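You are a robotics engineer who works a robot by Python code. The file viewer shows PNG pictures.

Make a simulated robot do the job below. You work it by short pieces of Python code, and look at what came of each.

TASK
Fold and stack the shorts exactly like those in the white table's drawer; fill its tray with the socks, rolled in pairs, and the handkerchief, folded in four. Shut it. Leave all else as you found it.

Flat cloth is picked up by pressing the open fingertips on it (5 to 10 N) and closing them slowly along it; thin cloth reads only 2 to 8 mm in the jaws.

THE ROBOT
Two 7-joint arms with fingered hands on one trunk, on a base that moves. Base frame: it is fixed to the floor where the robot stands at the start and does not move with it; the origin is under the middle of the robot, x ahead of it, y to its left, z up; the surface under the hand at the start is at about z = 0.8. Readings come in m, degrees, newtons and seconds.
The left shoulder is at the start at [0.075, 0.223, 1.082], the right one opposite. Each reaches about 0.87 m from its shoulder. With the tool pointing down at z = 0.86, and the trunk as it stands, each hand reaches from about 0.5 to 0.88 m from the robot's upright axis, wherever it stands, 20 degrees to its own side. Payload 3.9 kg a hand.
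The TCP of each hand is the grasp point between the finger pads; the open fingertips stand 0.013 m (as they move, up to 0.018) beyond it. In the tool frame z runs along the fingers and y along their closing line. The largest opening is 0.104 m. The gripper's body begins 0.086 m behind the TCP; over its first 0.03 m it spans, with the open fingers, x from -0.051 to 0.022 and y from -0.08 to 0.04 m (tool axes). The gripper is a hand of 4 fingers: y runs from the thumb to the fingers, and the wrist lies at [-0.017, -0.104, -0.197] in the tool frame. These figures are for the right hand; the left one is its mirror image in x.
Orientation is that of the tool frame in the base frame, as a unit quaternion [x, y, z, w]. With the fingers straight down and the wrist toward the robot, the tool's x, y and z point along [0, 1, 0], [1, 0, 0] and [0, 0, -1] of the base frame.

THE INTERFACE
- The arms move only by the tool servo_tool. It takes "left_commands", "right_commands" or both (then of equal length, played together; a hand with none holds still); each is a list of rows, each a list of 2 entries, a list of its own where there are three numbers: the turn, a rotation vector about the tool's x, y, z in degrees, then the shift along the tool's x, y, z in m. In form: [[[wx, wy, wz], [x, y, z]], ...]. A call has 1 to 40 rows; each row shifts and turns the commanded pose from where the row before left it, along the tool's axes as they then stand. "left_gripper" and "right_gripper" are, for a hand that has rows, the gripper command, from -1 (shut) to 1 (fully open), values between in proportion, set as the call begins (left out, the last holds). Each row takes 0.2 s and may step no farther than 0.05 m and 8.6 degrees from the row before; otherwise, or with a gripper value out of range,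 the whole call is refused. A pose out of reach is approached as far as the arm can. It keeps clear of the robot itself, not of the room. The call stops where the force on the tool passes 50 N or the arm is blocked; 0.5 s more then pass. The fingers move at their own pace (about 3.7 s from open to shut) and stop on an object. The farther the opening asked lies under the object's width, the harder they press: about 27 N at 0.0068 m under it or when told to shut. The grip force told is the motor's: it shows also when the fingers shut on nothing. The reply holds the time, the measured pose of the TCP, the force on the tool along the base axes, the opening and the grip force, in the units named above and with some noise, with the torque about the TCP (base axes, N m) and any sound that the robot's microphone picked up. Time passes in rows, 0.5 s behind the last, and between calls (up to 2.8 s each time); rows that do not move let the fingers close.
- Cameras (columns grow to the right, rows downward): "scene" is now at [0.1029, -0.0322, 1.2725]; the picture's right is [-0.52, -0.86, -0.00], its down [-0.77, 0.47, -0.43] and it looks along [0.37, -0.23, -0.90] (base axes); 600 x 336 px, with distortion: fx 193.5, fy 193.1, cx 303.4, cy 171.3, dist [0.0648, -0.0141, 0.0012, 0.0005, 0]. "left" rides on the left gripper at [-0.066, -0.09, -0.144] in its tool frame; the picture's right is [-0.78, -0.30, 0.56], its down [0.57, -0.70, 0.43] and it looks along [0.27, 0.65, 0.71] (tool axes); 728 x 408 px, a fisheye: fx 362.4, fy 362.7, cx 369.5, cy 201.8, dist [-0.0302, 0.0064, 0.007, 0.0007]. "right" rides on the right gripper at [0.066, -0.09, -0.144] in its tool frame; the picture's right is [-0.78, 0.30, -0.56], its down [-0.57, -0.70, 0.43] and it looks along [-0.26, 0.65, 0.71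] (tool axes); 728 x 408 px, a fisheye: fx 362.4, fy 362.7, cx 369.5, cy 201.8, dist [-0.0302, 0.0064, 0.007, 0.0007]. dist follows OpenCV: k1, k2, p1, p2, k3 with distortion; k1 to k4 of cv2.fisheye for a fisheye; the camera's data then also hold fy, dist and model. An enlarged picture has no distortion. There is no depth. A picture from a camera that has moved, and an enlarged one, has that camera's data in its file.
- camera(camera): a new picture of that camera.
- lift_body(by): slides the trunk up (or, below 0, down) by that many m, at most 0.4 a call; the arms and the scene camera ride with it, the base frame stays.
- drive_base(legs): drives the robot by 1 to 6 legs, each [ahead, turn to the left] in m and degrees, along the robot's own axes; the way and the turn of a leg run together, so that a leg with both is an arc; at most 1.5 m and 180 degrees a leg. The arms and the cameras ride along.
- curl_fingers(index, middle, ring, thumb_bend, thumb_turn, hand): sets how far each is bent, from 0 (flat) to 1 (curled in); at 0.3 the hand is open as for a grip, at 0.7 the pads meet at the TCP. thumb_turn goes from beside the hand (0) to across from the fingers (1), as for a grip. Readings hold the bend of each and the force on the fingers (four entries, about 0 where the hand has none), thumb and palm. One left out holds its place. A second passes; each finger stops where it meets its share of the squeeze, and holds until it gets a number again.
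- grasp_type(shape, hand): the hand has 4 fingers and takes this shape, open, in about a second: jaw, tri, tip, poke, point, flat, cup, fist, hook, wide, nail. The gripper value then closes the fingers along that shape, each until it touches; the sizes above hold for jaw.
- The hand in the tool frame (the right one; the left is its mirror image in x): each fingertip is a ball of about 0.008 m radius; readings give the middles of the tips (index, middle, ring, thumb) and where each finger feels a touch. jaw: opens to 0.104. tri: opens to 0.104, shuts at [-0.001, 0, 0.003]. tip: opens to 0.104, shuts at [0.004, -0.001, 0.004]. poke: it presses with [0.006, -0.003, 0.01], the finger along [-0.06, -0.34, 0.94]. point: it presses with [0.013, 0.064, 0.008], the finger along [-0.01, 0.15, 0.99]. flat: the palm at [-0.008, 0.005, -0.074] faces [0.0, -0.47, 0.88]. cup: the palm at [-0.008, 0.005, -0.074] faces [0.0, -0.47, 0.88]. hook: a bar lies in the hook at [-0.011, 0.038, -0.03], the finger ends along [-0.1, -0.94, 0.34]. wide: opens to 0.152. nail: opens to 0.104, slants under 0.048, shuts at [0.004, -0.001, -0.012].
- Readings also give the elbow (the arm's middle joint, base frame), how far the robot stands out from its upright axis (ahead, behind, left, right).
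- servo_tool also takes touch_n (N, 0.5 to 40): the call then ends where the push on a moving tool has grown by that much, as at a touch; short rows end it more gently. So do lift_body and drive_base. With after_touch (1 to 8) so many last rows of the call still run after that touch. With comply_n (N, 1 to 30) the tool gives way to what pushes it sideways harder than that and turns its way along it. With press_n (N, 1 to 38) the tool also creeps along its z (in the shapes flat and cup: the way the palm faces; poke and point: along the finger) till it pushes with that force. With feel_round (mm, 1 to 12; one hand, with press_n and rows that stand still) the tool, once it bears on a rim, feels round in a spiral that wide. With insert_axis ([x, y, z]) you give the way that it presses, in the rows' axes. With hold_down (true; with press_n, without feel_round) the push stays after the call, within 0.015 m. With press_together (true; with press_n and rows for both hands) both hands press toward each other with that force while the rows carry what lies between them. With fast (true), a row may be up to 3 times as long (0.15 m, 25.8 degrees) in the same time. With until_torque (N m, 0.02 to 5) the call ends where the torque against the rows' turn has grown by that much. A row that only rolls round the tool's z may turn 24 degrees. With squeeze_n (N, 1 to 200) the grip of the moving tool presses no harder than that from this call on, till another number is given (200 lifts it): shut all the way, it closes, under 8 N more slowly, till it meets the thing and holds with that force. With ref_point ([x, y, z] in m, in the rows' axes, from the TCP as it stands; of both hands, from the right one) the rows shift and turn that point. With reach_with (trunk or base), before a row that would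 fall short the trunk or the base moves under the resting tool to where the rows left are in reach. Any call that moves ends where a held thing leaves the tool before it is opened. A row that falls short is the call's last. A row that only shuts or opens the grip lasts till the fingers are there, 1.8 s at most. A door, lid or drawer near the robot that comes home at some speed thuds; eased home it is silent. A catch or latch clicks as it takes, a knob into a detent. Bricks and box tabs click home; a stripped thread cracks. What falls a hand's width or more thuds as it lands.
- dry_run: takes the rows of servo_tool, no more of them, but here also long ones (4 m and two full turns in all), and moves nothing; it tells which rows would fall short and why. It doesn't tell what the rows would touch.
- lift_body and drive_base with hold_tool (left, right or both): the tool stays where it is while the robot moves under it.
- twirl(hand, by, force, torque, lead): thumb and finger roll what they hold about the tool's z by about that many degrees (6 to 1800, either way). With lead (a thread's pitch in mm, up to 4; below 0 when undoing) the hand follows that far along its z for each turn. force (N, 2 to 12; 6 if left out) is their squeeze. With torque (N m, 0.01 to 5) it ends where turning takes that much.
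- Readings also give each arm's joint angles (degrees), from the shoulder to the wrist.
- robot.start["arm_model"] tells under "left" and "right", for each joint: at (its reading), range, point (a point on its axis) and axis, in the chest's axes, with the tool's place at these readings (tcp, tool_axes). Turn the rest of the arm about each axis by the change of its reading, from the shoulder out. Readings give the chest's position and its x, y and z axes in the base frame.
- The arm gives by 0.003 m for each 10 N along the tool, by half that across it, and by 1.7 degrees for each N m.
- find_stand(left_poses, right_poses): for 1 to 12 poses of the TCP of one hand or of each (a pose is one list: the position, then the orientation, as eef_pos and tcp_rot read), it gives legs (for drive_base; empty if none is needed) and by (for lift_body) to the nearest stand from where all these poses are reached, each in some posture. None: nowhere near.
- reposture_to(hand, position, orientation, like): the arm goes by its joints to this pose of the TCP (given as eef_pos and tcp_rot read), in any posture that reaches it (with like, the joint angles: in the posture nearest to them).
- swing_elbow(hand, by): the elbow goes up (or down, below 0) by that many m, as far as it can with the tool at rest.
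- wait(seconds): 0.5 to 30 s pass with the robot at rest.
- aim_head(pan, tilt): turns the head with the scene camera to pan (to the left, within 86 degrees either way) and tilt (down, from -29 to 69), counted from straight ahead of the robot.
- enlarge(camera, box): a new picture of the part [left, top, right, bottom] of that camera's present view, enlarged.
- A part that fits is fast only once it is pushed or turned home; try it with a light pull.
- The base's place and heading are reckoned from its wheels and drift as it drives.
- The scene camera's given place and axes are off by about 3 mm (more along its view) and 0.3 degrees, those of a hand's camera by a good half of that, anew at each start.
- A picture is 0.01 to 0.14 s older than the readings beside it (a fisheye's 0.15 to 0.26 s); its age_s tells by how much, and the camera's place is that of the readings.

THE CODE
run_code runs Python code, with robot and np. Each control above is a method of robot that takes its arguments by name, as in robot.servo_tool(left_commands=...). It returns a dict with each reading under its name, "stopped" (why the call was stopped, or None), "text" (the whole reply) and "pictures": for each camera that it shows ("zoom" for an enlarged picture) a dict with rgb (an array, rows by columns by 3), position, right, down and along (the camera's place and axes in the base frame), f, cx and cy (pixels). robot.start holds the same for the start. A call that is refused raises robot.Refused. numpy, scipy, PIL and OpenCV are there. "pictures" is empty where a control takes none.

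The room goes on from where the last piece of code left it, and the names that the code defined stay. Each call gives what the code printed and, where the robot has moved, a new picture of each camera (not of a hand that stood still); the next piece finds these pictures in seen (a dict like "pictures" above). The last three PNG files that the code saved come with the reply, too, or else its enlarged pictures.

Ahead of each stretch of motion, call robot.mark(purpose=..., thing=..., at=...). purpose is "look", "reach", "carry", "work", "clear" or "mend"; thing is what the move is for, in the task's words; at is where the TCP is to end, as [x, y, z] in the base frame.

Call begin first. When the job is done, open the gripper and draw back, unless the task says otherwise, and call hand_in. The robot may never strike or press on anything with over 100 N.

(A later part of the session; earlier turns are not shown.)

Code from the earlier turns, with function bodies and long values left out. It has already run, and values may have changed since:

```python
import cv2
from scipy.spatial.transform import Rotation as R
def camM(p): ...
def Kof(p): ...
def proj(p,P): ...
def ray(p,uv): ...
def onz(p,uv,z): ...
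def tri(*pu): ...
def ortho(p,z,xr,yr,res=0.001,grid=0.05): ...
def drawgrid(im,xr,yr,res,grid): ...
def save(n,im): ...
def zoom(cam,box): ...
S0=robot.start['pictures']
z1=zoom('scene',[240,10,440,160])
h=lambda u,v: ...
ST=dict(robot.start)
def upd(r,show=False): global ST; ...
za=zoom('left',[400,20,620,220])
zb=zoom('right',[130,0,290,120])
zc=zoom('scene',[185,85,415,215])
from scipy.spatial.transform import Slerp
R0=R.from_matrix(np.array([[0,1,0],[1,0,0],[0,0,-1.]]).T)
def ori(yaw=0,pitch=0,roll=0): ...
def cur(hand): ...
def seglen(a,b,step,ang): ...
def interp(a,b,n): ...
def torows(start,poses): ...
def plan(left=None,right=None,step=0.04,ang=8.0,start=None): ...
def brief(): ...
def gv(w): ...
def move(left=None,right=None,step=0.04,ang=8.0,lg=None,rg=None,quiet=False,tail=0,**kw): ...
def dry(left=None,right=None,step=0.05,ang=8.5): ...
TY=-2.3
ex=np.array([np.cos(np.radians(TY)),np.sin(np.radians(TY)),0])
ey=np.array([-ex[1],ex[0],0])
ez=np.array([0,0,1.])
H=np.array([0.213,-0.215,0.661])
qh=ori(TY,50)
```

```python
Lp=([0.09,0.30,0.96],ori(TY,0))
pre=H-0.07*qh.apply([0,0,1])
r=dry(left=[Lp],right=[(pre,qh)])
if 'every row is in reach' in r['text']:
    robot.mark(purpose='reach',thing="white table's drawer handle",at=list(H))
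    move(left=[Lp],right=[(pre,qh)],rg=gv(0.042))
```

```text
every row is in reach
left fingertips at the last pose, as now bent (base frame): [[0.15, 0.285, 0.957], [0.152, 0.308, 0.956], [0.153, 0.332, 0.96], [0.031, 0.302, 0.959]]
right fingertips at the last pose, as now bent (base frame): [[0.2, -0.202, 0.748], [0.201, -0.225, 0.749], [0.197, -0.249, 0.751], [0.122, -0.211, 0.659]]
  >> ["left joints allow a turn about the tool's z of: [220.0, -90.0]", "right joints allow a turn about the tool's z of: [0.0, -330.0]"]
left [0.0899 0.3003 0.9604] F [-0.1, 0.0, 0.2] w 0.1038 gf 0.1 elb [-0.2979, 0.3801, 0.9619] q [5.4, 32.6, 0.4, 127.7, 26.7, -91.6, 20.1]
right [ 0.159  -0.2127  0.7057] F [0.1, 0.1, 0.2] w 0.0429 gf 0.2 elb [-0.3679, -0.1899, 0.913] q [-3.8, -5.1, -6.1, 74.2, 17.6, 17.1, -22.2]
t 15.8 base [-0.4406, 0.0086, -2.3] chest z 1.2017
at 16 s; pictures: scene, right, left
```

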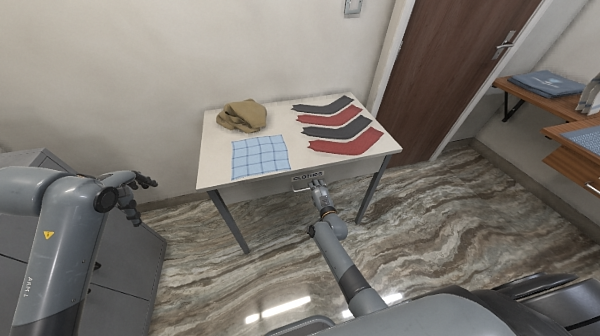

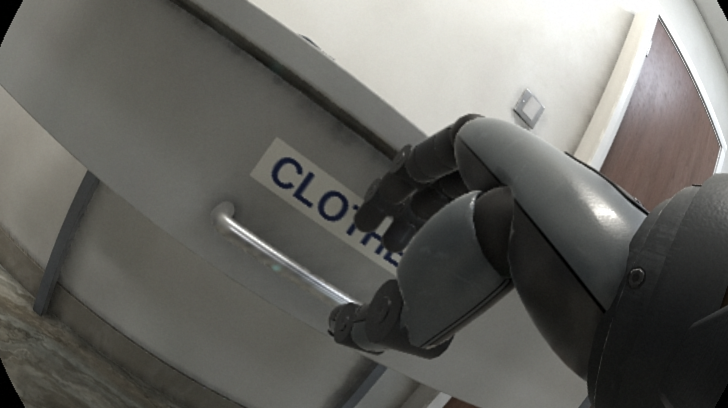

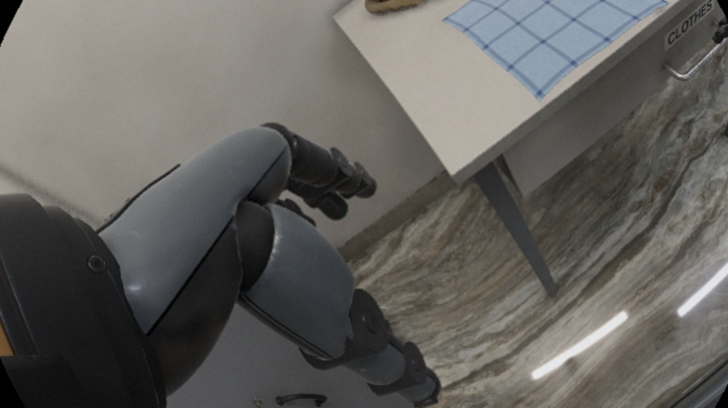

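```python
pr=seen['right']
print('bend',tri((pr,(221,219)),(zb,(183,277))), 'label',tri((pr,(276,138)),(zb,(242,138))),tri((pr,(249,176)),(zb,(238,200))))
zd=zoom('left',[640,0,728,100]); save('z0',zd['rgb'])
print(proj(pr,[H,H+0.08*ey]))
print(ST['right_fingertips'])
```

```text
bend (array([ 0.2143, -0.1406,  0.6739]), [0.002, 0.002]) label (array([ 0.2476, -0.1403,  0.7348]), [0.0024, 0.0024]) (array([ 0.249 , -0.1401,  0.7024]), [0.0021, 0.0021])
[[307.0487 301.1156]
 [204.4495 232.9344]]
[[0.0087, 0.0287, 0.0038], [-0.0106, 0.0291, 0.0044], [-0.0326, 0.0291, 0.0008], [0.0003, -0.0301, 0.0032]]
at 16 s; pictures: z0.png
```

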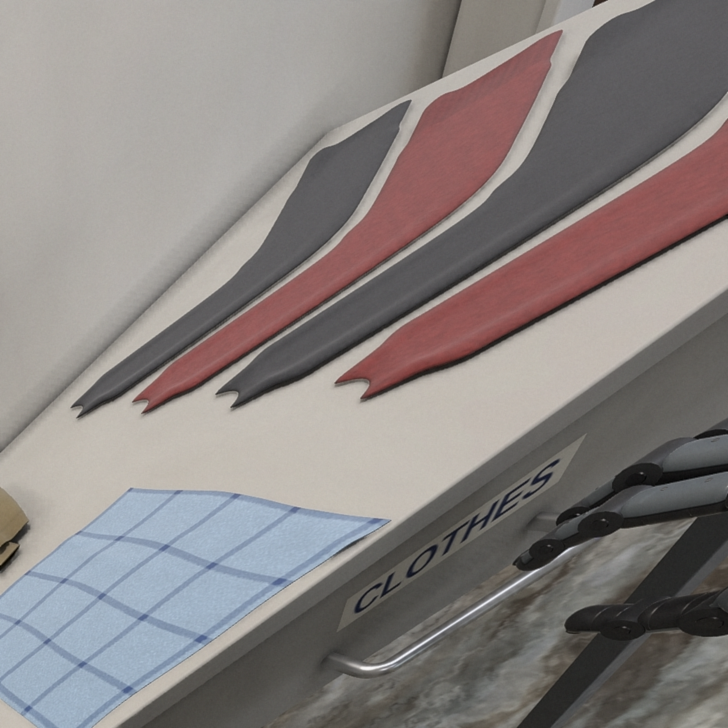

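```python
H=np.array([0.211,-0.212,0.671])
tz=qh.apply([0,0,1])
move(right=[(H-0.025*tz,qh)],step=0.03,quiet=True)
r=move(right=[(H+0.005*tz,qh)],step=0.01,touch_n=6)
r=move(right=[(None,None)],rg=-1,tail=3)
print(ST['right_fingertips'],ST['right_finger forces'])
```

```text
>> ["right joints allow a turn about the tool's z of: [10.0, -330.0]"]
STOPPED: stopped in row 3 (right hand): the force on the tool changed by as much as was asked; the commanded pose now lies on the row's line, as far along as the tool got
  >> ['right_touch: [-, [-0.0111, 0.0474, -0.0003], -, -]', "right joints allow a turn about the tool's z of: [20.0, -320.0]", "stopped in row 3 (right hand): the force on the tool changed by as much as was asked; the commanded pose now lies on the row's line, as far along as the tool got"]
left [0.0904 0.3003 0.9605] F [0.3, -0.3, 0.0] w 0.1038 gf 0.0 elb [-0.2968, 0.38, 0.962] q [5.5, 32.6, 0.4, 127.7, 26.6, -91.7, 20.2]
right [ 0.2094 -0.2115  0.6716] F [-1.5, -0.2, 0.2] w 0.0426 gf 0.0 elb [-0.292, -0.213, 0.923] q [11.3, 0.1, -10.3, 52.9, 31.4, 26.4, -25.6]
t 18.5 base [-0.4406, 0.0086, -2.3] chest z 1.2012
  >> ['left_mean force: [0.24, -0.19, -0.02]', 'right_mean force: [-0.2, 0.27, -0.77]', 'right_touch: [[0.0063, 0.0013, -0.0042], -, [-0.0302, 0.002, -0.0064], [0.0, -0.0061, -0.006]]', "right joints allow a turn about the tool's z of: [20.0, -320.0]"]
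left [0.092  0.3    0.9598] F [0.3, 0.0, 0.1] w 0.1038 gf 0.1 elb [-0.2971, 0.3811, 0.9618] q [5.6, 32.6, 0.4, 127.7, 26.7, -91.8, 20.2]
right [ 0.2103 -0.212   0.6672] F [-1.3, 1.4, -7.4] w 0.0 gf 27.0 elb [-0.2901, -0.2141, 0.9243] q [11.7, 0.5, -10.8, 51.9, 31.5, 27.0, -25.0]
t 21.6 base [-0.4406, 0.0086, -2.3] chest z 1.2011
[[0.0067, 0.002, 0.0018], [-0.0107, -0.0008, 0.0019], [-0.0299, 0.0032, -0.0006], [0.0001, -0.0085, 0.0011]] [10.4, 0.0, 3.8, 0.0, 27.1, 0.0]
at 22 s; pictures: scene, right
```

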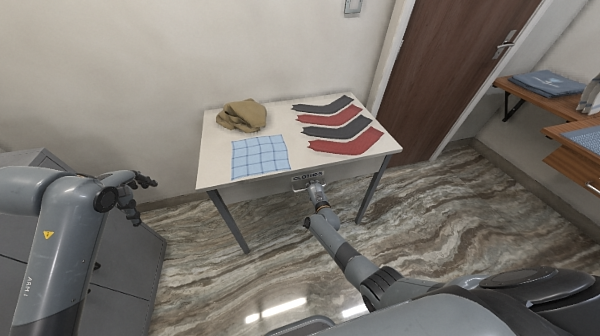

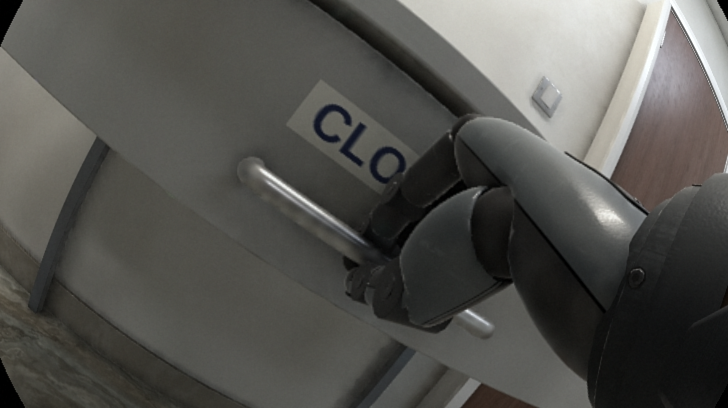

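```python
robot.mark(purpose='work',thing="white table's drawer",at=list(H-0.32*ex))
p,q=cur('right')
r=move(right=[(p-0.02*ex,q),(p-0.22*ex,q)],step=[0.007,0.02],comply_n=8)
print(ST['right_fingertips'],ST['right_finger forces'])
```

```text
>> ['right_touch: [[0.0066, 0.0042, -0.0053], -, [-0.0306, 0.0061, -0.0067], [0.0001, -0.0026, -0.0054]]', "right joints allow a turn about the tool's z of: [20.0, -330.0]"]
left [0.0919 0.2998 0.9596] F [0.2, -0.2, -0.5] w 0.1038 gf 0.1 elb [-0.298, 0.3801, 0.9621] q [5.5, 32.6, 0.3, 127.7, 26.6, -91.7, 20.2]
right [-0.0014 -0.2036  0.6663] F [10.3, -3.2, 0.3] w 0.0 gf 26.6 elb [-0.489, -0.2129, 0.931] q [-26.8, 3.0, -19.7, 84.0, 20.6, 33.5, -21.5]
t 24.7 base [-0.4406, 0.0086, -2.3] chest z 1.2013
[[0.0075, 0.0044, 0.0032], [-0.0108, 0.0011, 0.0031], [-0.0298, 0.0044, 0.0011], [-0.0001, -0.004, 0.0017]] [14.5, 0.1, 4.4, 0.0, 22.0, 0.0]
at 25 s; pictures: scene, right
```

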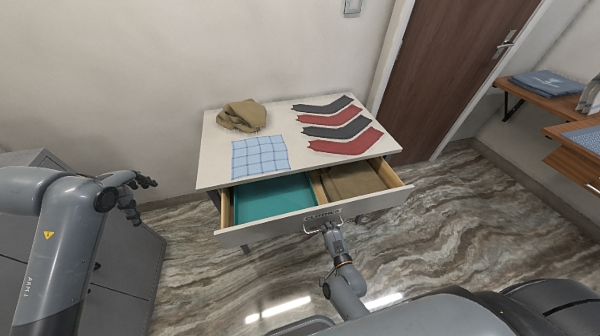

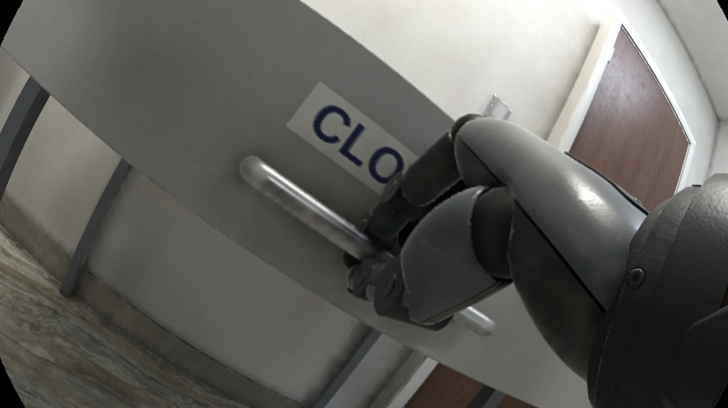

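```python
p,q=cur('right')
r=move(right=[(p-0.15*ex,q)],step=0.01,comply_n=8,touch_n=10)
print(ST['right_fingertips'],ST['right_finger forces'])
zc=zoom('scene',[200,150,440,290]); save('z2',cv2.resize(zc['rgb'],None,fx=2,fy=2,interpolation=cv2.INTER_CUBIC))
```

```text
>> ['right_touch: [[0.0065, 0.0052, -0.0053], -, [-0.0299, 0.0064, -0.0071], [0.0008, -0.0024, -0.0045]]', "right joints allow a turn about the tool's z of: [30.0, -310.0]"]
left [0.092  0.2999 0.9596] F [-0.1, -0.3, -0.2] w 0.1038 gf 0.1 elb [-0.297, 0.38, 0.962] q [5.5, 32.6, 0.3, 127.7, 26.6, -91.7, 20.2]
right [-0.1499 -0.1977  0.6666] F [13.7, -3.5, 0.6] w 0.0 gf 27.3 elb [-0.5801, -0.2189, 0.984] q [-46.0, 8.7, -25.9, 90.1, 16.1, 47.1, -18.5]
t 31.1 base [-0.4406, 0.0086, -2.3] chest z 1.2012
[[0.007, 0.0044, 0.0029], [-0.0108, 0.0011, 0.0031], [-0.0298, 0.0044, 0.0011], [-0.0001, -0.004, 0.0017]] [15.4, 0.0, 5.1, 0.0, 22.8, 0.0]
at 31 s; pictures: scene, right, z2.png
```

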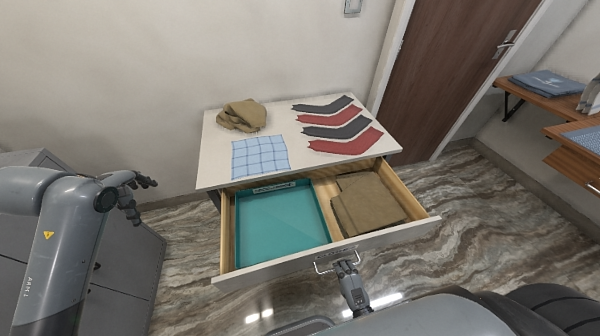

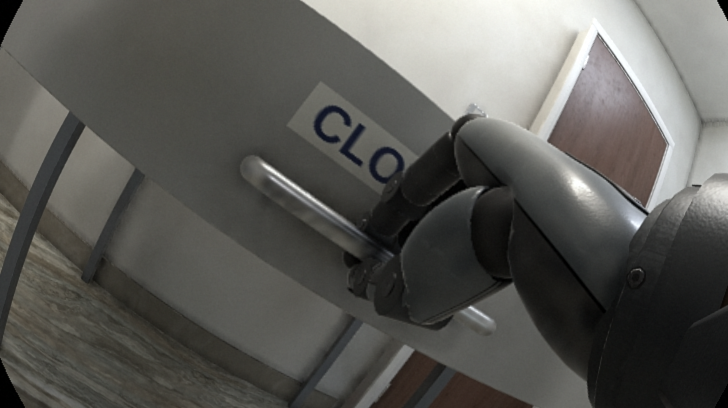

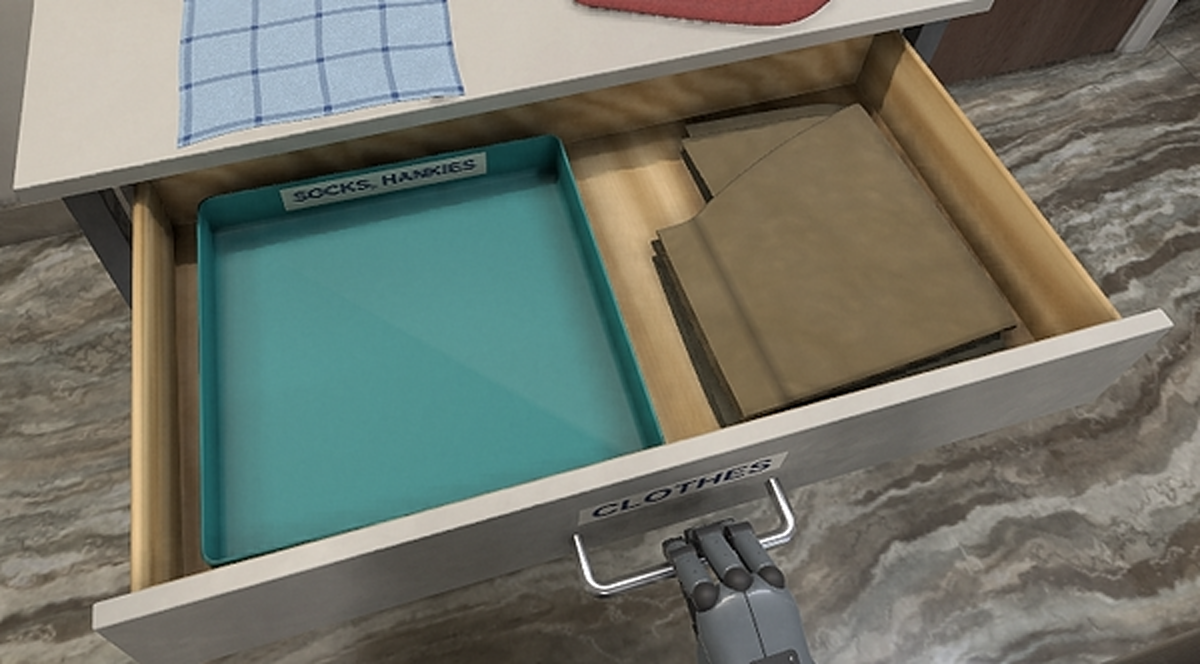

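```python
P2=dict(seen)
ze=zoom('scene',[315,165,425,245]); save('z0',cv2.resize(ze['rgb'],None,fx=2,fy=2,interpolation=cv2.INTER_CUBIC))
zf=zoom('scene',[320,165,385,205]); save('z1',cv2.resize(zf['rgb'],None,fx=2,fy=2,interpolation=cv2.INTER_CUBIC))
save('o',ortho(ze,0.66,(-0.15,0.3),(-0.65,-0.2),0.0005))
```

```text
at 31 s; pictures: z0.png, z1.png, o.png
```

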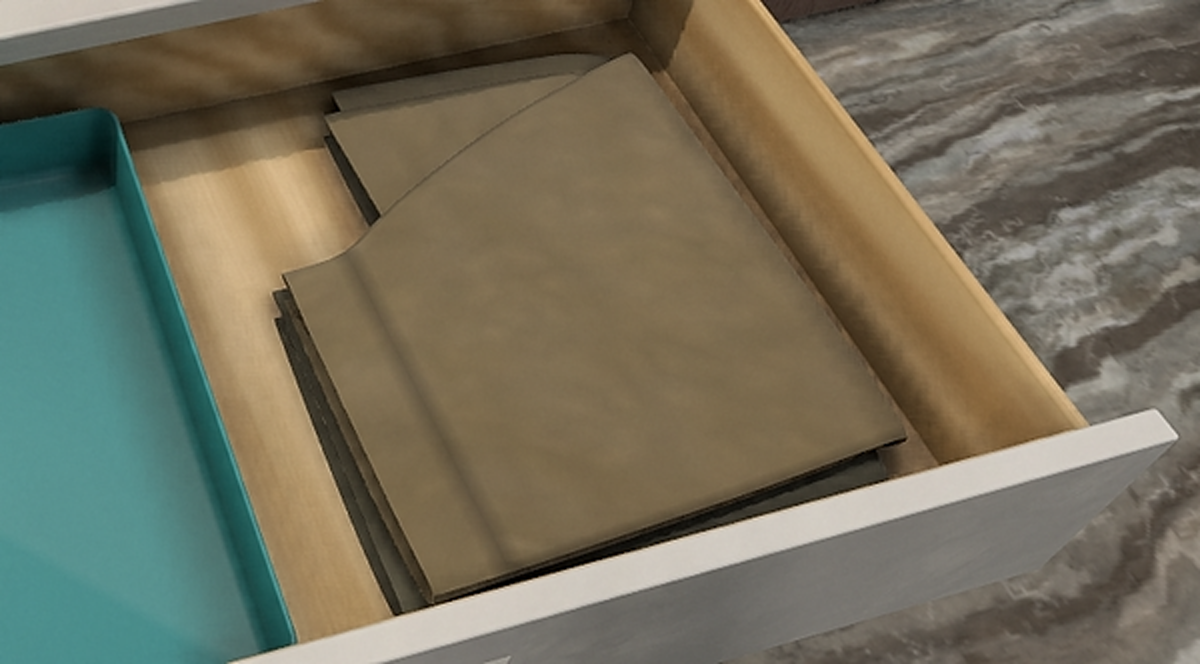

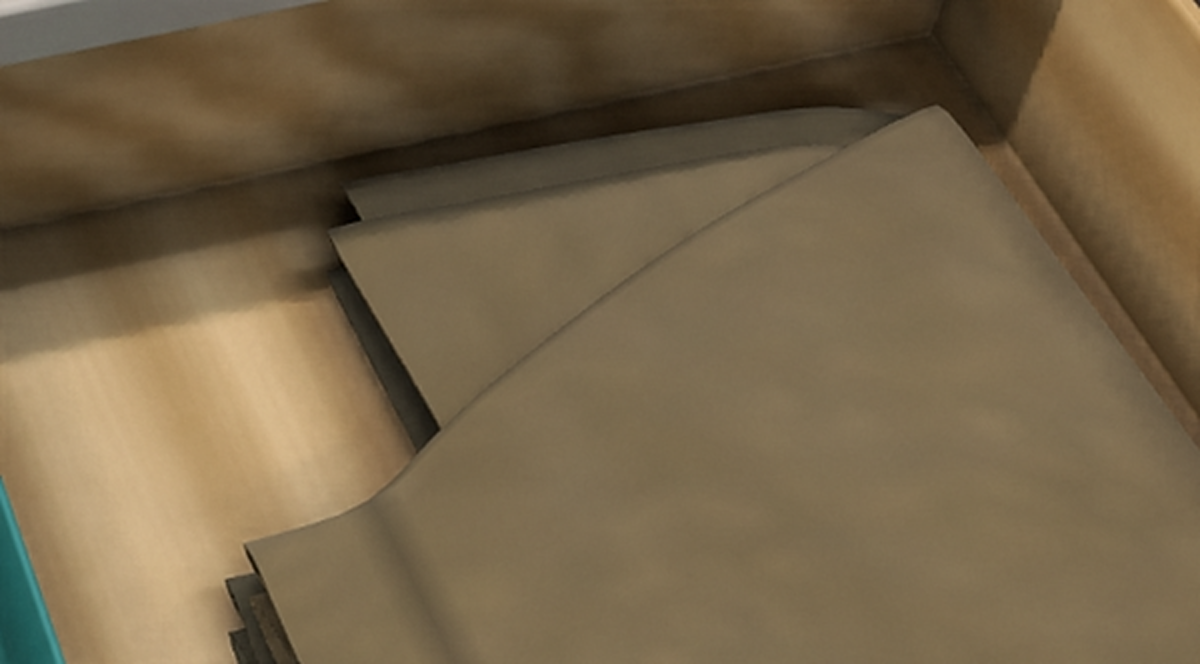

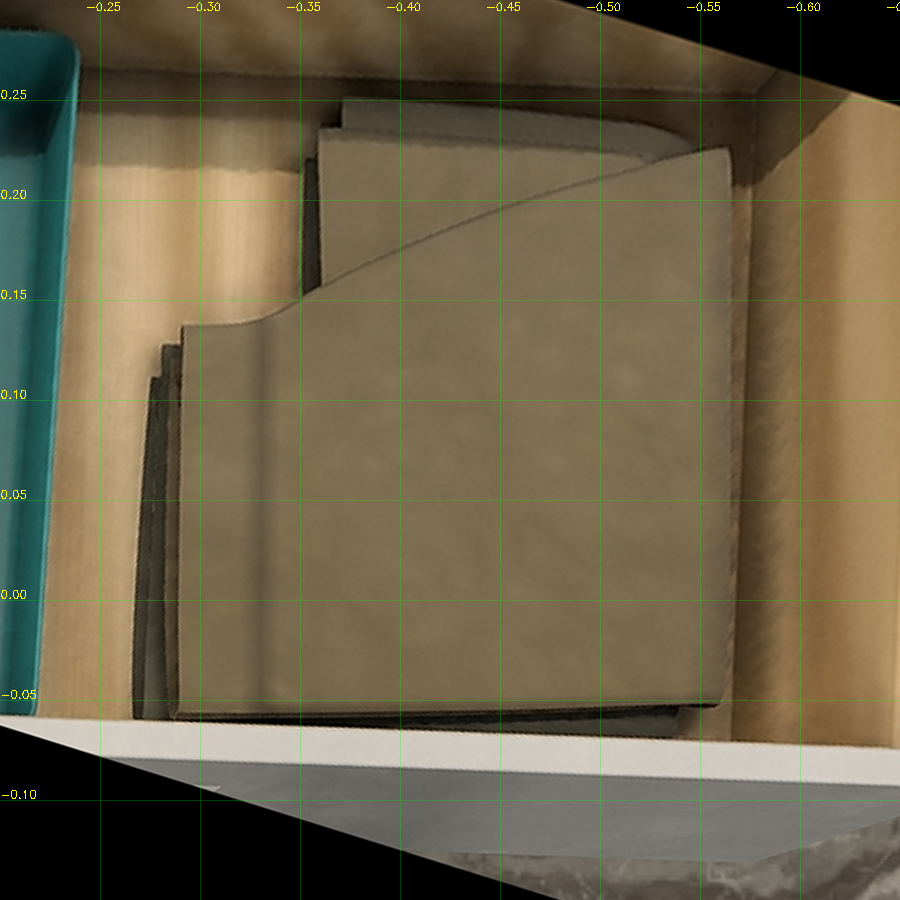

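```python
def zavg(cam,box,n=6):
    zs=[zoom(cam,box) for i in range(n)]
    z=dict(zs[0]); z['rgb']=np.mean([a['rgb'].astype(float) for a in zs],0).astype(np.uint8); return z
def enh(im,g=0.6,lo=None,hi=None):
    f=im.astype(float); lo=np.percentile(f,0.5) if lo is None else lo; hi=np.percentile(f,99.5) if hi is None else hi
    return (255*np.clip((f-lo)/(hi-lo),0,1)**g).astype(np.uint8)
def big(im,k=2): return cv2.resize(im,None,fx=k,fy=k,interpolation=cv2.INTER_CUBIC)
zg=zavg('scene',[322,192,362,240]); save('z0',big(enh(zg['rgb'],0.7,0,170)))
zh=zavg('scene',[342,210,414,242]); save('z1',big(enh(zh['rgb'],0.6,0,170)))
zi=zavg('scene',[325,168,385,202]); save('z2',big(enh(zi['rgb'],1.0,20,150)))
```

```text
at 31 s; pictures: z0.png, z1.png, z2.png
```

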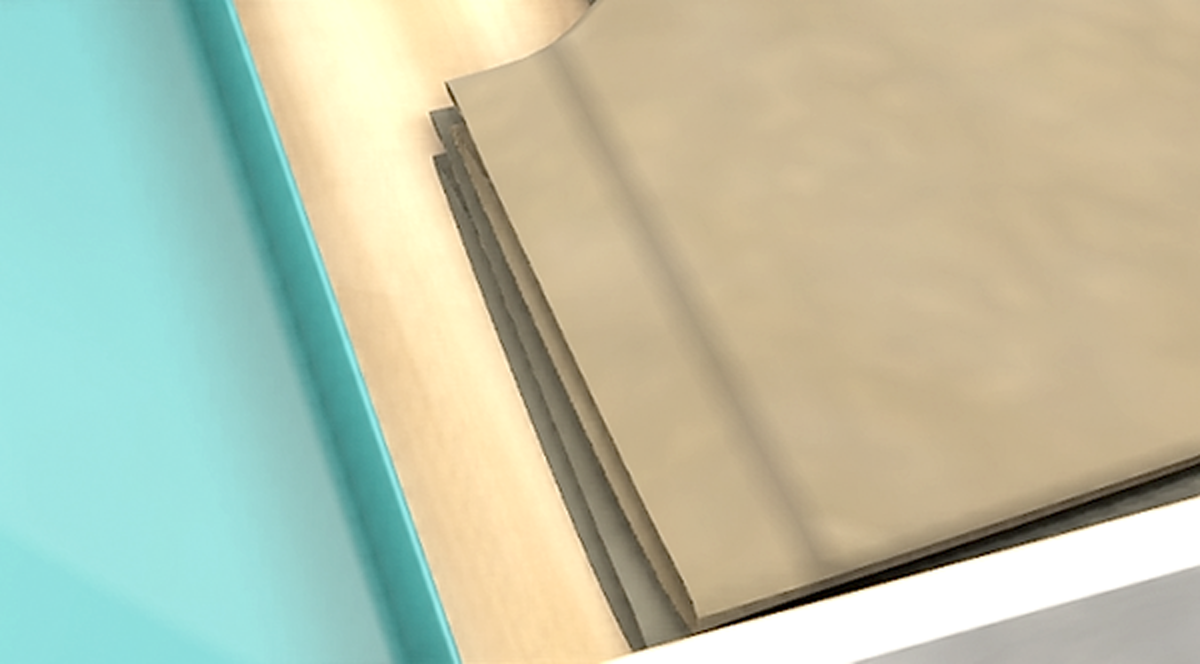

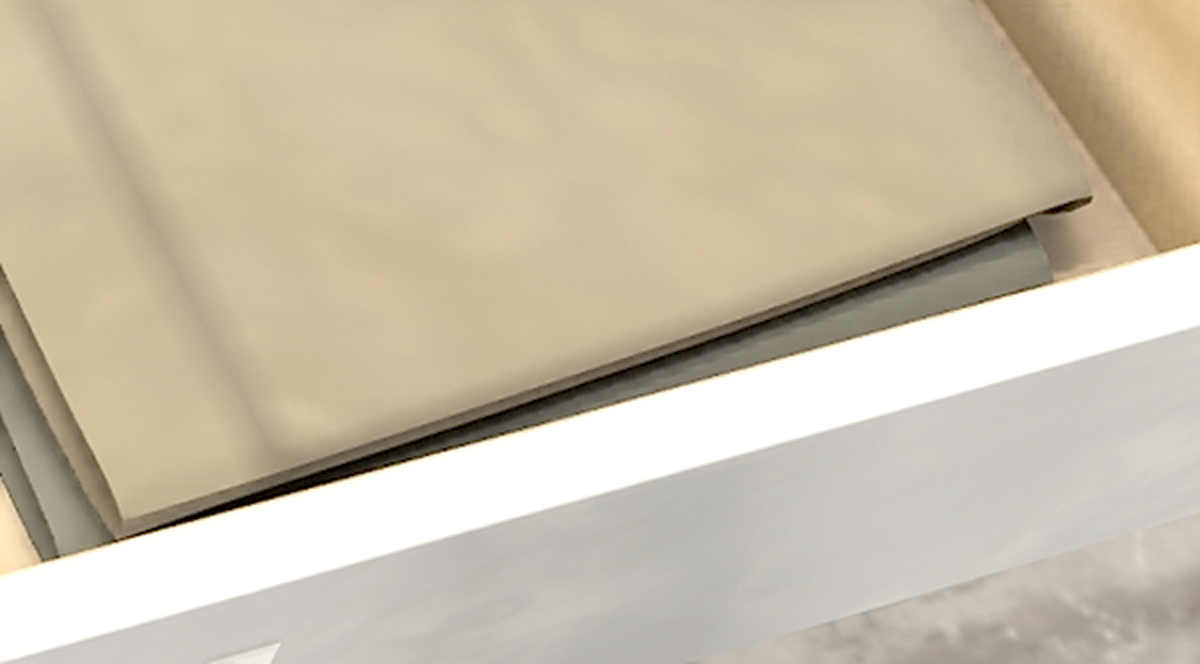

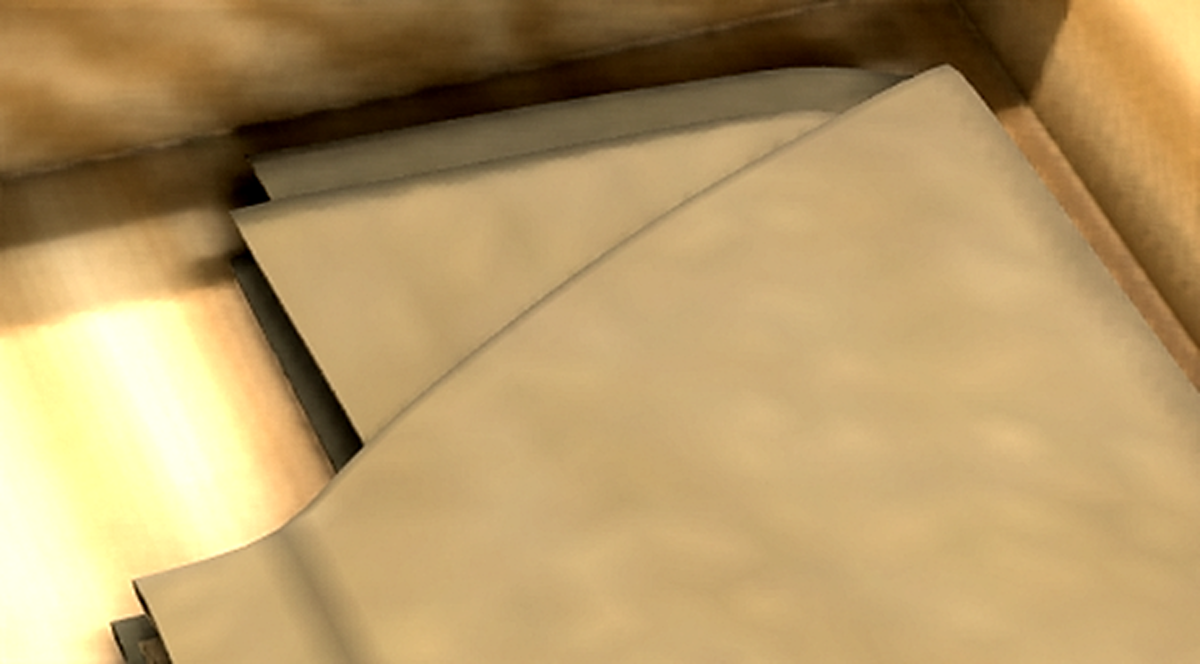

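```python
DR_OPEN=cur('right')[0].copy()
robot.mark(purpose='work',thing="white table's drawer",at=[0.21,-0.212,0.667])
p,q=cur('right')
r=move(right=[(p+0.02*ex,q),(p+0.31*ex,q),(p+0.335*ex,q)],step=[0.01,0.03,0.013],comply_n=8,quiet=True)
p,q=cur('right')
r=move(right=[(p+0.04*ex,q)],step=0.005,touch_n=8)
print(r['text'])
```

```text
>> ['right_touch: [-, [-0.0109, 0.0153, 0.0012], -, [0.0011, -0.0115, -0.0287]]', "right joints allow a turn about the tool's z of: [20.0, -320.0]"]
  >> ['right_touch: [-, [-0.0113, 0.0161, 0.0005], -, [0.0007, -0.0123, -0.0285]]', "right joints allow a turn about the tool's z of: [30.0, -320.0]"]
left [0.0899 0.301  0.9603] F [0.0, -0.2, 0.0] w 0.1038 gf 0.0 elb [-0.298, 0.3809, 0.9621] q [5.5, 32.6, 0.4, 127.7, 26.6, -91.7, 20.2]
right [ 0.2099 -0.2117  0.66  ] F [-13.3, 3.8, 0.4] w 0.0 gf 26.8 elb [-0.27, -0.2121, 0.9311] q [15.9, 0.5, -12.5, 41.6, 29.3, 35.7, -19.6]
t 36.4 base [-0.4406, 0.0086, -2.3] chest z 1.2012
t: 36.4
left_eef_pos: [0.0899, 0.301, 0.9603]
left_tcp_rot: [0.721, 0.693, 0.001, -0.001]
left_ft_force: [0.0, -0.2, 0.0]
left_moment: [0.03, 0.0, 0.02]
left_gripper_width: 0.1038
left_grip_force: 0.0
left_shape: jaw
left_bend: [0.3, 0.3, 0.3, 0.3, 0.98]
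left_finger forces: [0.0, 0.1, 0.0, 0.0, 0.0, 0.1]
left_fingertips: [[-0.0122, 0.0588, 0.0035], [0.0105, 0.0596, 0.0036], [0.0355, 0.0594, 0.0001], [-0.0005, -0.0598, 0.0008]]
left_joint angles: [5.5, 32.6, 0.4, 127.7, 26.6, -91.7, 20.2]
left_elbow: [-0.298, 0.3809, 0.9621]
right_eef_pos: [0.2099, -0.2117, 0.66]
right_tcp_rot: [0.647, 0.621, 0.308, 0.318]
right_ft_force: [-13.3, 3.8, 0.4]
right_moment: [-0.08, -0.23, -0.03]
right_gripper_width: 0.0
right_grip_force: 26.8
right_shape: jaw
right_bend: [0.72, 0.73, 0.73, 0.69, 1.0]
right_finger forces: [0.1, 5.9, 0.1, 0.0, 7.2, 0.0]
right_fingertips: [[0.0069, 0.0008, 0.0016], [-0.0112, -0.0028, 0.0016], [-0.0292, -0.0011, -0.0022], [-0.0008, -0.0065, 0.0008]]
right_touch: [-, [-0.0113, 0.0161, 0.0005], -, [0.0007, -0.0123, -0.0285]]
right_joint angles: [15.9, 0.5, -12.5, 41.6, 29.3, 35.7, -19.6]
right_elbow: [-0.27, -0.2121, 0.9311]
right joints allow a turn about the tool's z of: [30.0, -320.0]
trunk travel left (down, up): [-0.654, 0.286]
robot x, y, heading: [-0.4406, 0.0086, -2.3]
stands out: [0.67, 0.24, 0.45, 0.28]
chest position: [-0.4413, 0.0081, 1.2012]
chest axes: [[0.9992, -0.0389, 0.0007], [0.0389, 0.9992, -0.0003], [-0.0006, 0.0003, 1.0]]
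head pan, tilt: [-15.1, 47.9]
at 36 s; pictures: scene, right
```

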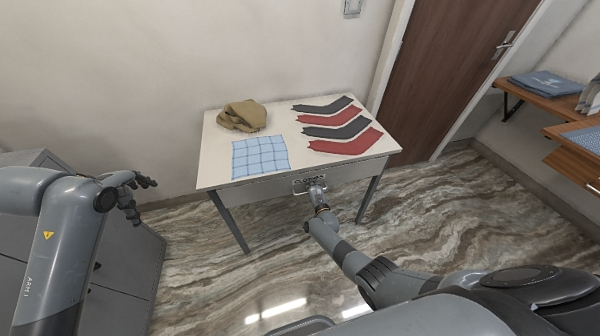

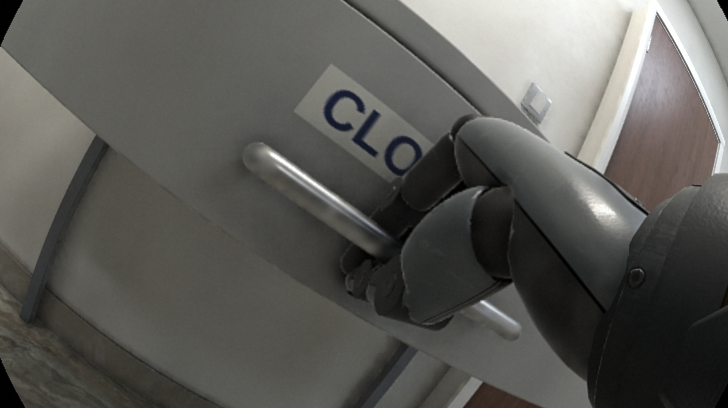

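```python
AM=robot.start['arm_model']
def fk(hand,q):
    m=AM[hand]; Rm=np.eye(3); t=np.zeros(3); pts=[]
    for i in range(7):
        a=np.array(m['axis'][i]); a=a/np.linalg.norm(a); p0=np.array(m['point'][i]); pts.append(Rm@p0+t)
        Ri=R.from_rotvec(a*np.radians(q[i]-m['at'][i])).as_matrix()
        t=Rm@(p0-Ri@p0)+t; Rm=Rm@Ri
    return Rm@np.array(m['tcp'])+t, Rm@np.array(m['tool_axes']).T, np.array(pts)
p,Rm,pts=fk('right',ST['right_joint angles']); C=np.array(ST['chest axes']); print(C@p+ST['chest position'], (C@pts.T).T+ST['chest position'])
print('base front',onz(seen['scene'],[(290,322),(320,315),(335,322)],0.3))
robot.mark(purpose='clear',thing="white table's drawer handle",at=[0.09,-0.33,0.93])
p,q=cur('right')
move(right=[(p-0.004*ex,q)],rg=gv(0.04),tail=2,quiet=True)
p,q=cur('right')
move(right=[(p-0.06*q.apply([0,0,1]),q),([0.09,-0.27,0.83],ori(TY,25)),([0.09,-0.33,0.93],ori(TY,0))],step=[0.02,0.04,0.04])
```

```text
[ 0.2236 -0.1598  0.6591] [[-0.3655 -0.1425  1.2012]
 [-0.3572 -0.2114  1.202 ]
 [-0.3345 -0.2103  1.1183]
 [-0.2545 -0.198   0.9304]
 [-0.1825 -0.1802  0.8452]
 [ 0.0049 -0.1851  0.6955]
 [ 0.0598 -0.183   0.6952]]
base front [[-0.2037  0.0105  0.3   ]
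 [-0.2207 -0.1259  0.3   ]
 [-0.2628 -0.1811  0.3   ]]
  >> ['left_mean force: [0.06, 0.02, -0.07]', 'right_mean force: [-14.41, 1.52, -5.27]', 'right_touch: [[0.0048, 0.0276, 0.0113], [-0.0111, 0.0429, -0.0007], -, -]', "right joints allow a turn about the tool's z of: [20.0, -320.0]"]
  >> ["right joints allow a turn about the tool's z of: [100.0, -210.0]"]
left [0.0906 0.3002 0.9601] F [0.1, -0.1, -0.2] w 0.1038 gf 0.1 elb [-0.2982, 0.3802, 0.962] q [5.4, 32.6, 0.3, 127.7, 26.6, -91.6, 20.2]
right [ 0.0964 -0.3287  0.9327] F [-0.9, -0.4, 0.1] w 0.0409 gf 0.1 elb [-0.3049, -0.334, 0.945] q [9.1, 23.6, 1.0, 119.1, 19.5, -89.5, 12.5]
t 40.8 base [-0.4406, 0.0086, -2.3] chest z 1.2018
at 41 s; pictures: scene, right
```

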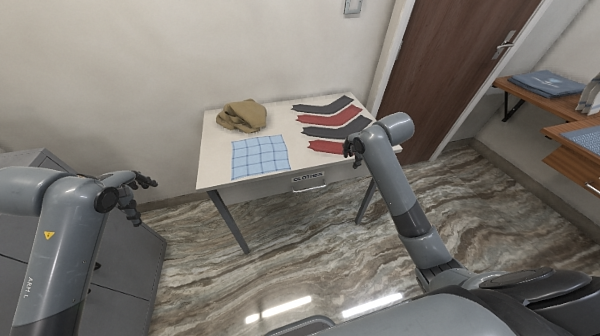

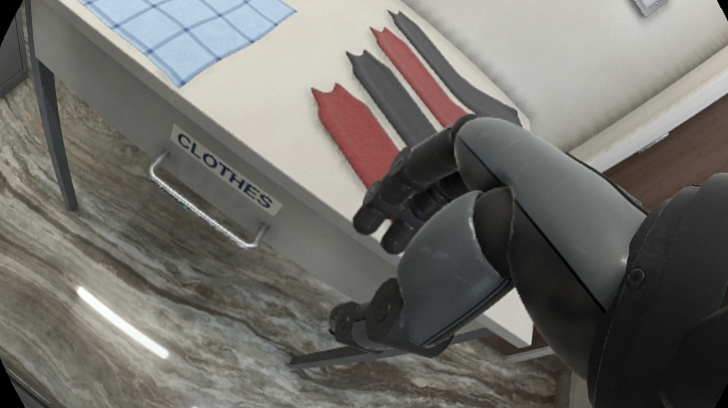

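```python
robot.mark(purpose='reach',thing='handkerchief',at=[0.49,0.0,0.81])
r=upd(robot.aim_head(pan=0,tilt=48))
r=upd(robot.drive_base(legs=[[0.25,0]])); brief()
zc=zoom('scene',[215,85,385,235]); save('z0',big(zc['rgb']))
save('o',ortho(zc,0.795,(0.2,0.9),(-0.3,0.3),0.00075))
```

```text
left [0.3394 0.2838 0.9607] F [0.0, -0.2, -0.4] w 0.1038 gf 0.1 elb [-0.0478, 0.367, 0.9621] q [5.4, 32.6, 0.3, 127.7, 26.6, -91.7, 20.2]
right [ 0.341  -0.3447  0.9327] F [-0.1, -0.3, 0.5] w 0.0409 gf 0.2 elb [-0.061, -0.3471, 0.9449] q [9.0, 23.5, 0.9, 119.2, 19.3, -89.4, 12.5]
t 44.3 base [-0.1949, -0.0021, -2.6] chest z 1.2018
at 44 s; pictures: scene, right, left, z0.png, o.png
```

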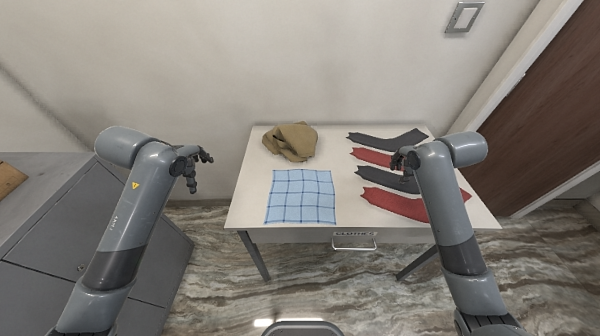

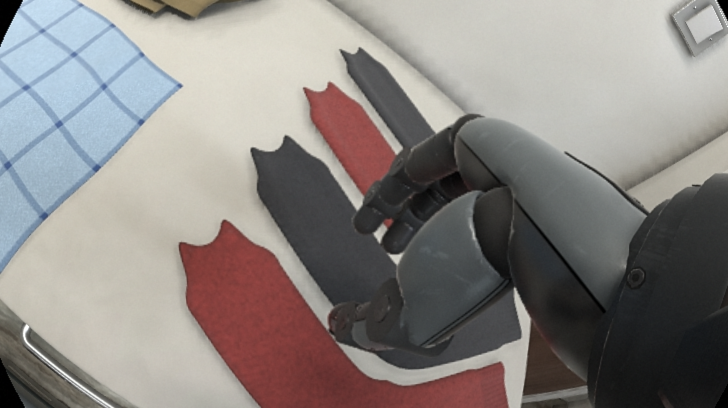

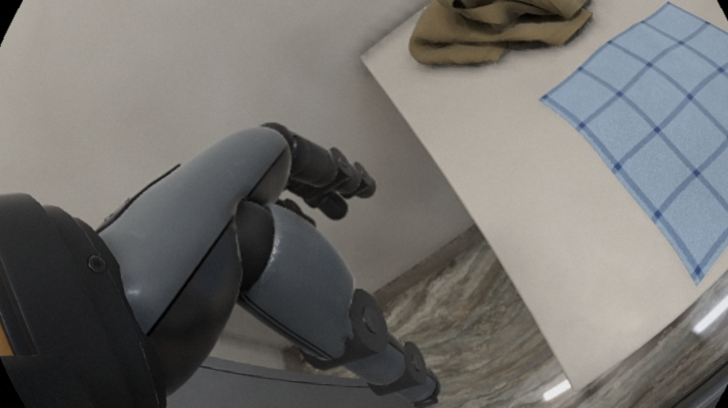

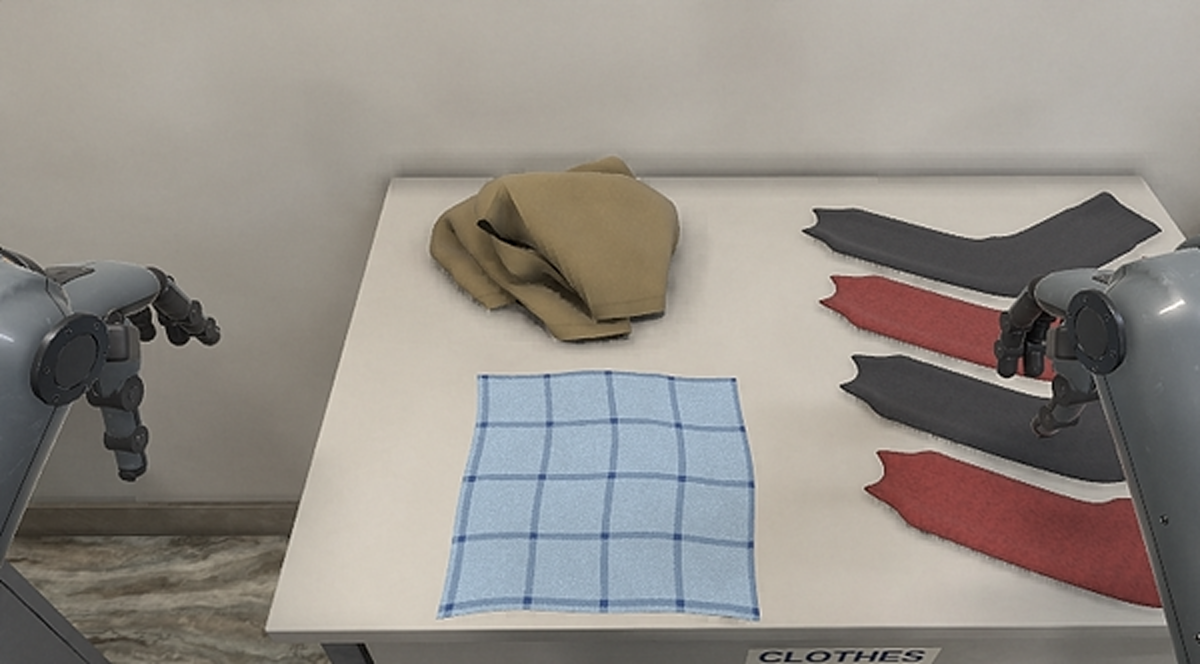

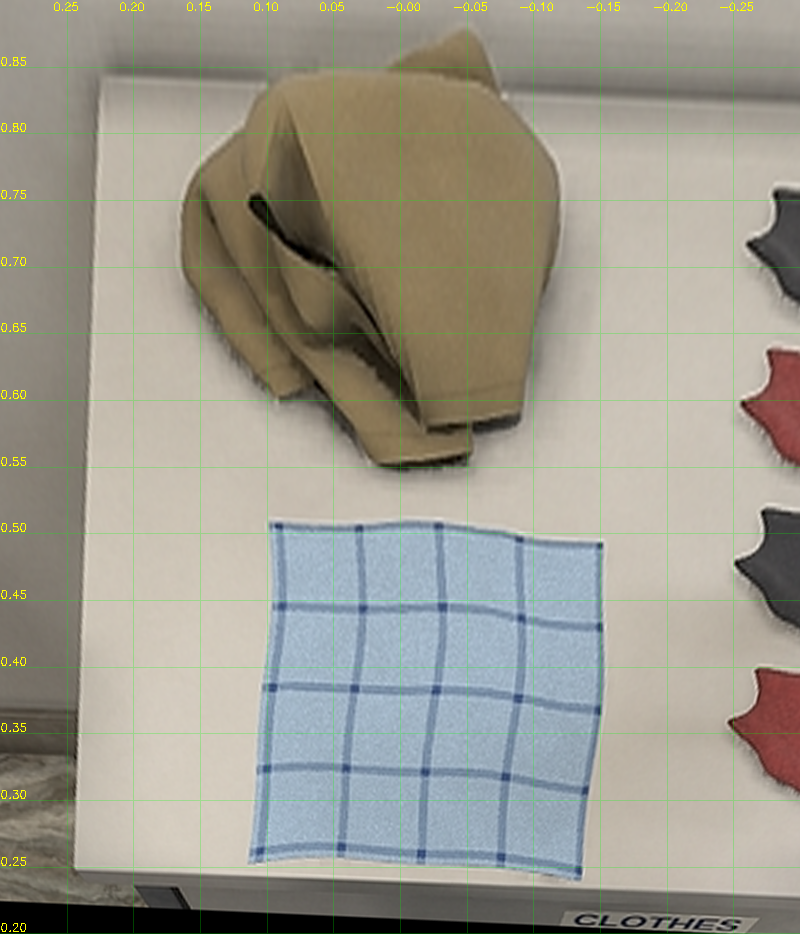

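```python
sc=seen['scene']
print(tri((zc,h(737,378)),(seen['right'],(182,86))), onz(seen['right'],(182,86),0.795))
print(tri((zc,h(478,375)),(seen['left'],(540,99))), onz(seen['left'],(540,99),0.795))
print(tri((zc,h(437,619)),(seen['left'],(698,286))), onz(seen['left'],(698,286),0.795))
HY=-3.2
def dirs(yaw):
    a=np.radians(yaw); return np.array([np.cos(a),np.sin(a),0]),np.array([-np.sin(a),np.cos(a),0])
hx,hy=dirs(HY)
FL=np.array([0.508,0.099,0]);FR=np.array([0.493,-0.151,0])
gl=FL-0.036*hx-0.022*hy; gr=FR-0.036*hx+0.022*hy
Z=lambda p,z:np.array([p[0],p[1],z])
q0=ori(HY,0)
dry(left=[(Z(gl,0.83),q0),(Z(gl,0.805),q0),(Z(gl-0.10*hx,0.90),ori(HY,20)),(Z(gl-0.20*hx,0.82),ori(HY,50)),(Z(gl-0.25*hx,0.85),ori(HY,50))],
    right=[(Z(gr,0.83),q0),(Z(gr,0.805),q0),(Z(gr-0.10*hx,0.90),ori(HY,20)),(Z(gr-0.20*hx,0.82),ori(HY,50)),(Z(gr-0.25*hx,0.85),ori(HY,50))])
```

```text
(array([ 0.4933, -0.1541,  0.7921]), [0.0015, 0.0015]) [[ 0.489  -0.1558  0.795 ]]
(array([0.4926, 0.0961, 0.805 ]), [0.0045, 0.0045]) [[0.495  0.0938 0.795 ]]
(array([0.2443, 0.1123, 0.8069]), [0.002, 0.002]) [[0.2427 0.1094 0.795 ]]
every row is in reach
left fingertips at the last pose, as now bent (base frame): [[0.261, 0.079, 0.893], [0.264, 0.102, 0.893], [0.262, 0.126, 0.896], [0.184, 0.095, 0.803]]
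right fingertips at the last pose, as now bent (base frame): [[0.231, -0.105, 0.869], [0.23, -0.125, 0.869], [0.225, -0.146, 0.871], [0.193, -0.112, 0.826]]
at 44 s; pictures: scene
```

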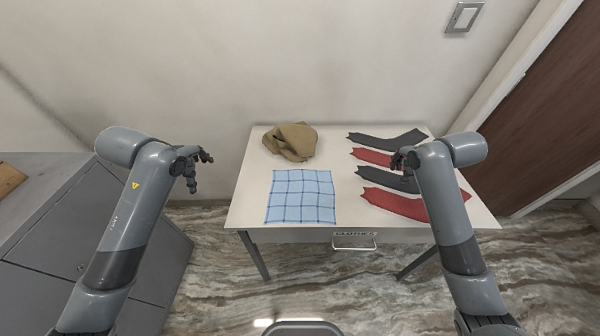

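```python
robot.mark(purpose='reach',thing='handkerchief',at=list(Z(gl,0.805)))
move(left=[(Z(gl-0.006*hx,0.835),q0)],right=[(Z(gr-0.003*hx,0.835),q0)],lg=gv(0.04),rg=gv(0.04),step=0.035)
```

```text
>> ["left joints allow a turn about the tool's z of: [100.0, -30.0]", "right joints allow a turn about the tool's z of: [30.0, -110.0]"]
left [0.4649 0.0791 0.8354] F [-0.3, -0.1, 0.1] w 0.04 gf 0.2 elb [0.0571, 0.2539, 0.9649] q [27.9, 15.0, -29.0, 86.4, 5.8, -71.9, 36.5]
right [ 0.4557 -0.1266  0.8352] F [-0.1, -0.3, 0.1] w 0.0409 gf 0.0 elb [0.0361, -0.2701, 0.964] q [28.9, 12.1, -29.9, 84.6, 3.0, -72.5, 38.6]
t 46.5 base [-0.195, -0.0021, -2.6] chest z 1.2016
at 47 s; pictures: scene, right, left
```

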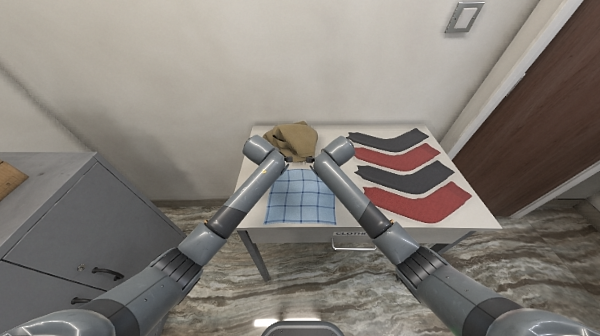

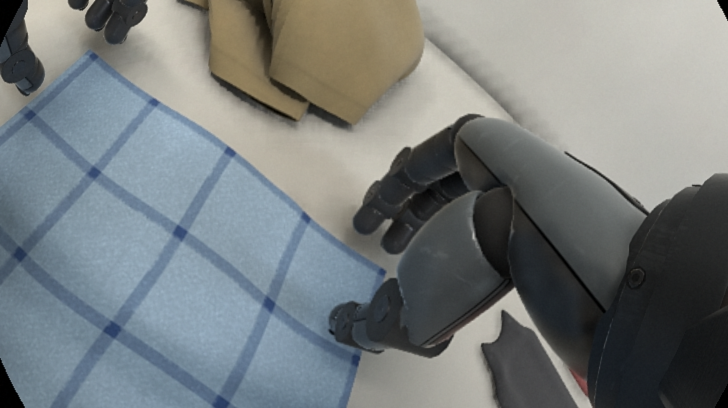

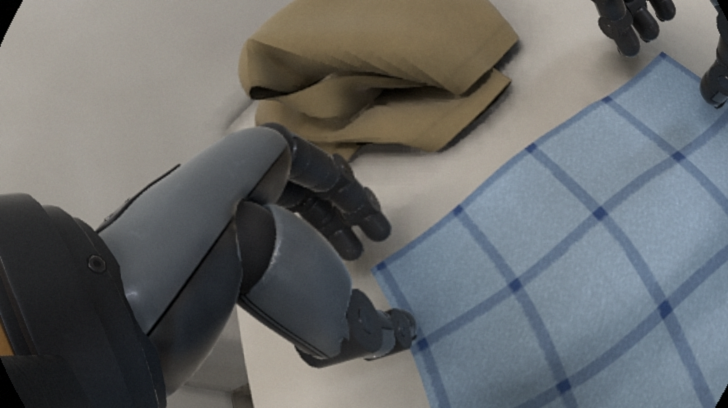

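```python
P3=dict(seen)
for z in (0.79,0.795,0.80): print(z,onz(seen['right'],(387,270),z),onz(seen['left'],(371,270),z))
print(tri((seen['right'],(387,270)),(seen['left'],(663,52))),tri((seen['right'],(92,52)),(seen['left'],(371,270))))
print(tri((seen['right'],(181,233)),(seen['left'],(600,214))))
print(ST['left_fingertips'],ST['right_fingertips'])
```

```text
0.79 [[ 0.4936 -0.1639  0.79  ]] [[0.4983 0.0987 0.79  ]]
0.795 [[ 0.4903 -0.161   0.795 ]] [[0.495  0.0966 0.795 ]]
0.8 [[ 0.487  -0.1582  0.8   ]] [[0.4917 0.0944 0.8   ]]
(array([ 0.4928, -0.1653,  0.784 ]), [0.0041, 0.0041]) (array([0.5078, 0.102 , 0.7829]), [0.004, 0.004])
(array([ 0.4395, -0.0358,  0.7863]), [0.0032, 0.0032])
[[-0.0092, 0.0275, 0.0043], [0.0116, 0.0276, 0.0047], [0.032, 0.028, -0.0007], [-0.0001, -0.0294, 0.0029]] [[0.009, 0.0277, 0.0042], [-0.0105, 0.0281, 0.0035], [-0.0319, 0.0275, -0.0003], [-0.0004, -0.0293, 0.0028]]
at 47 s; pictures: none, as the robot has not moved
```

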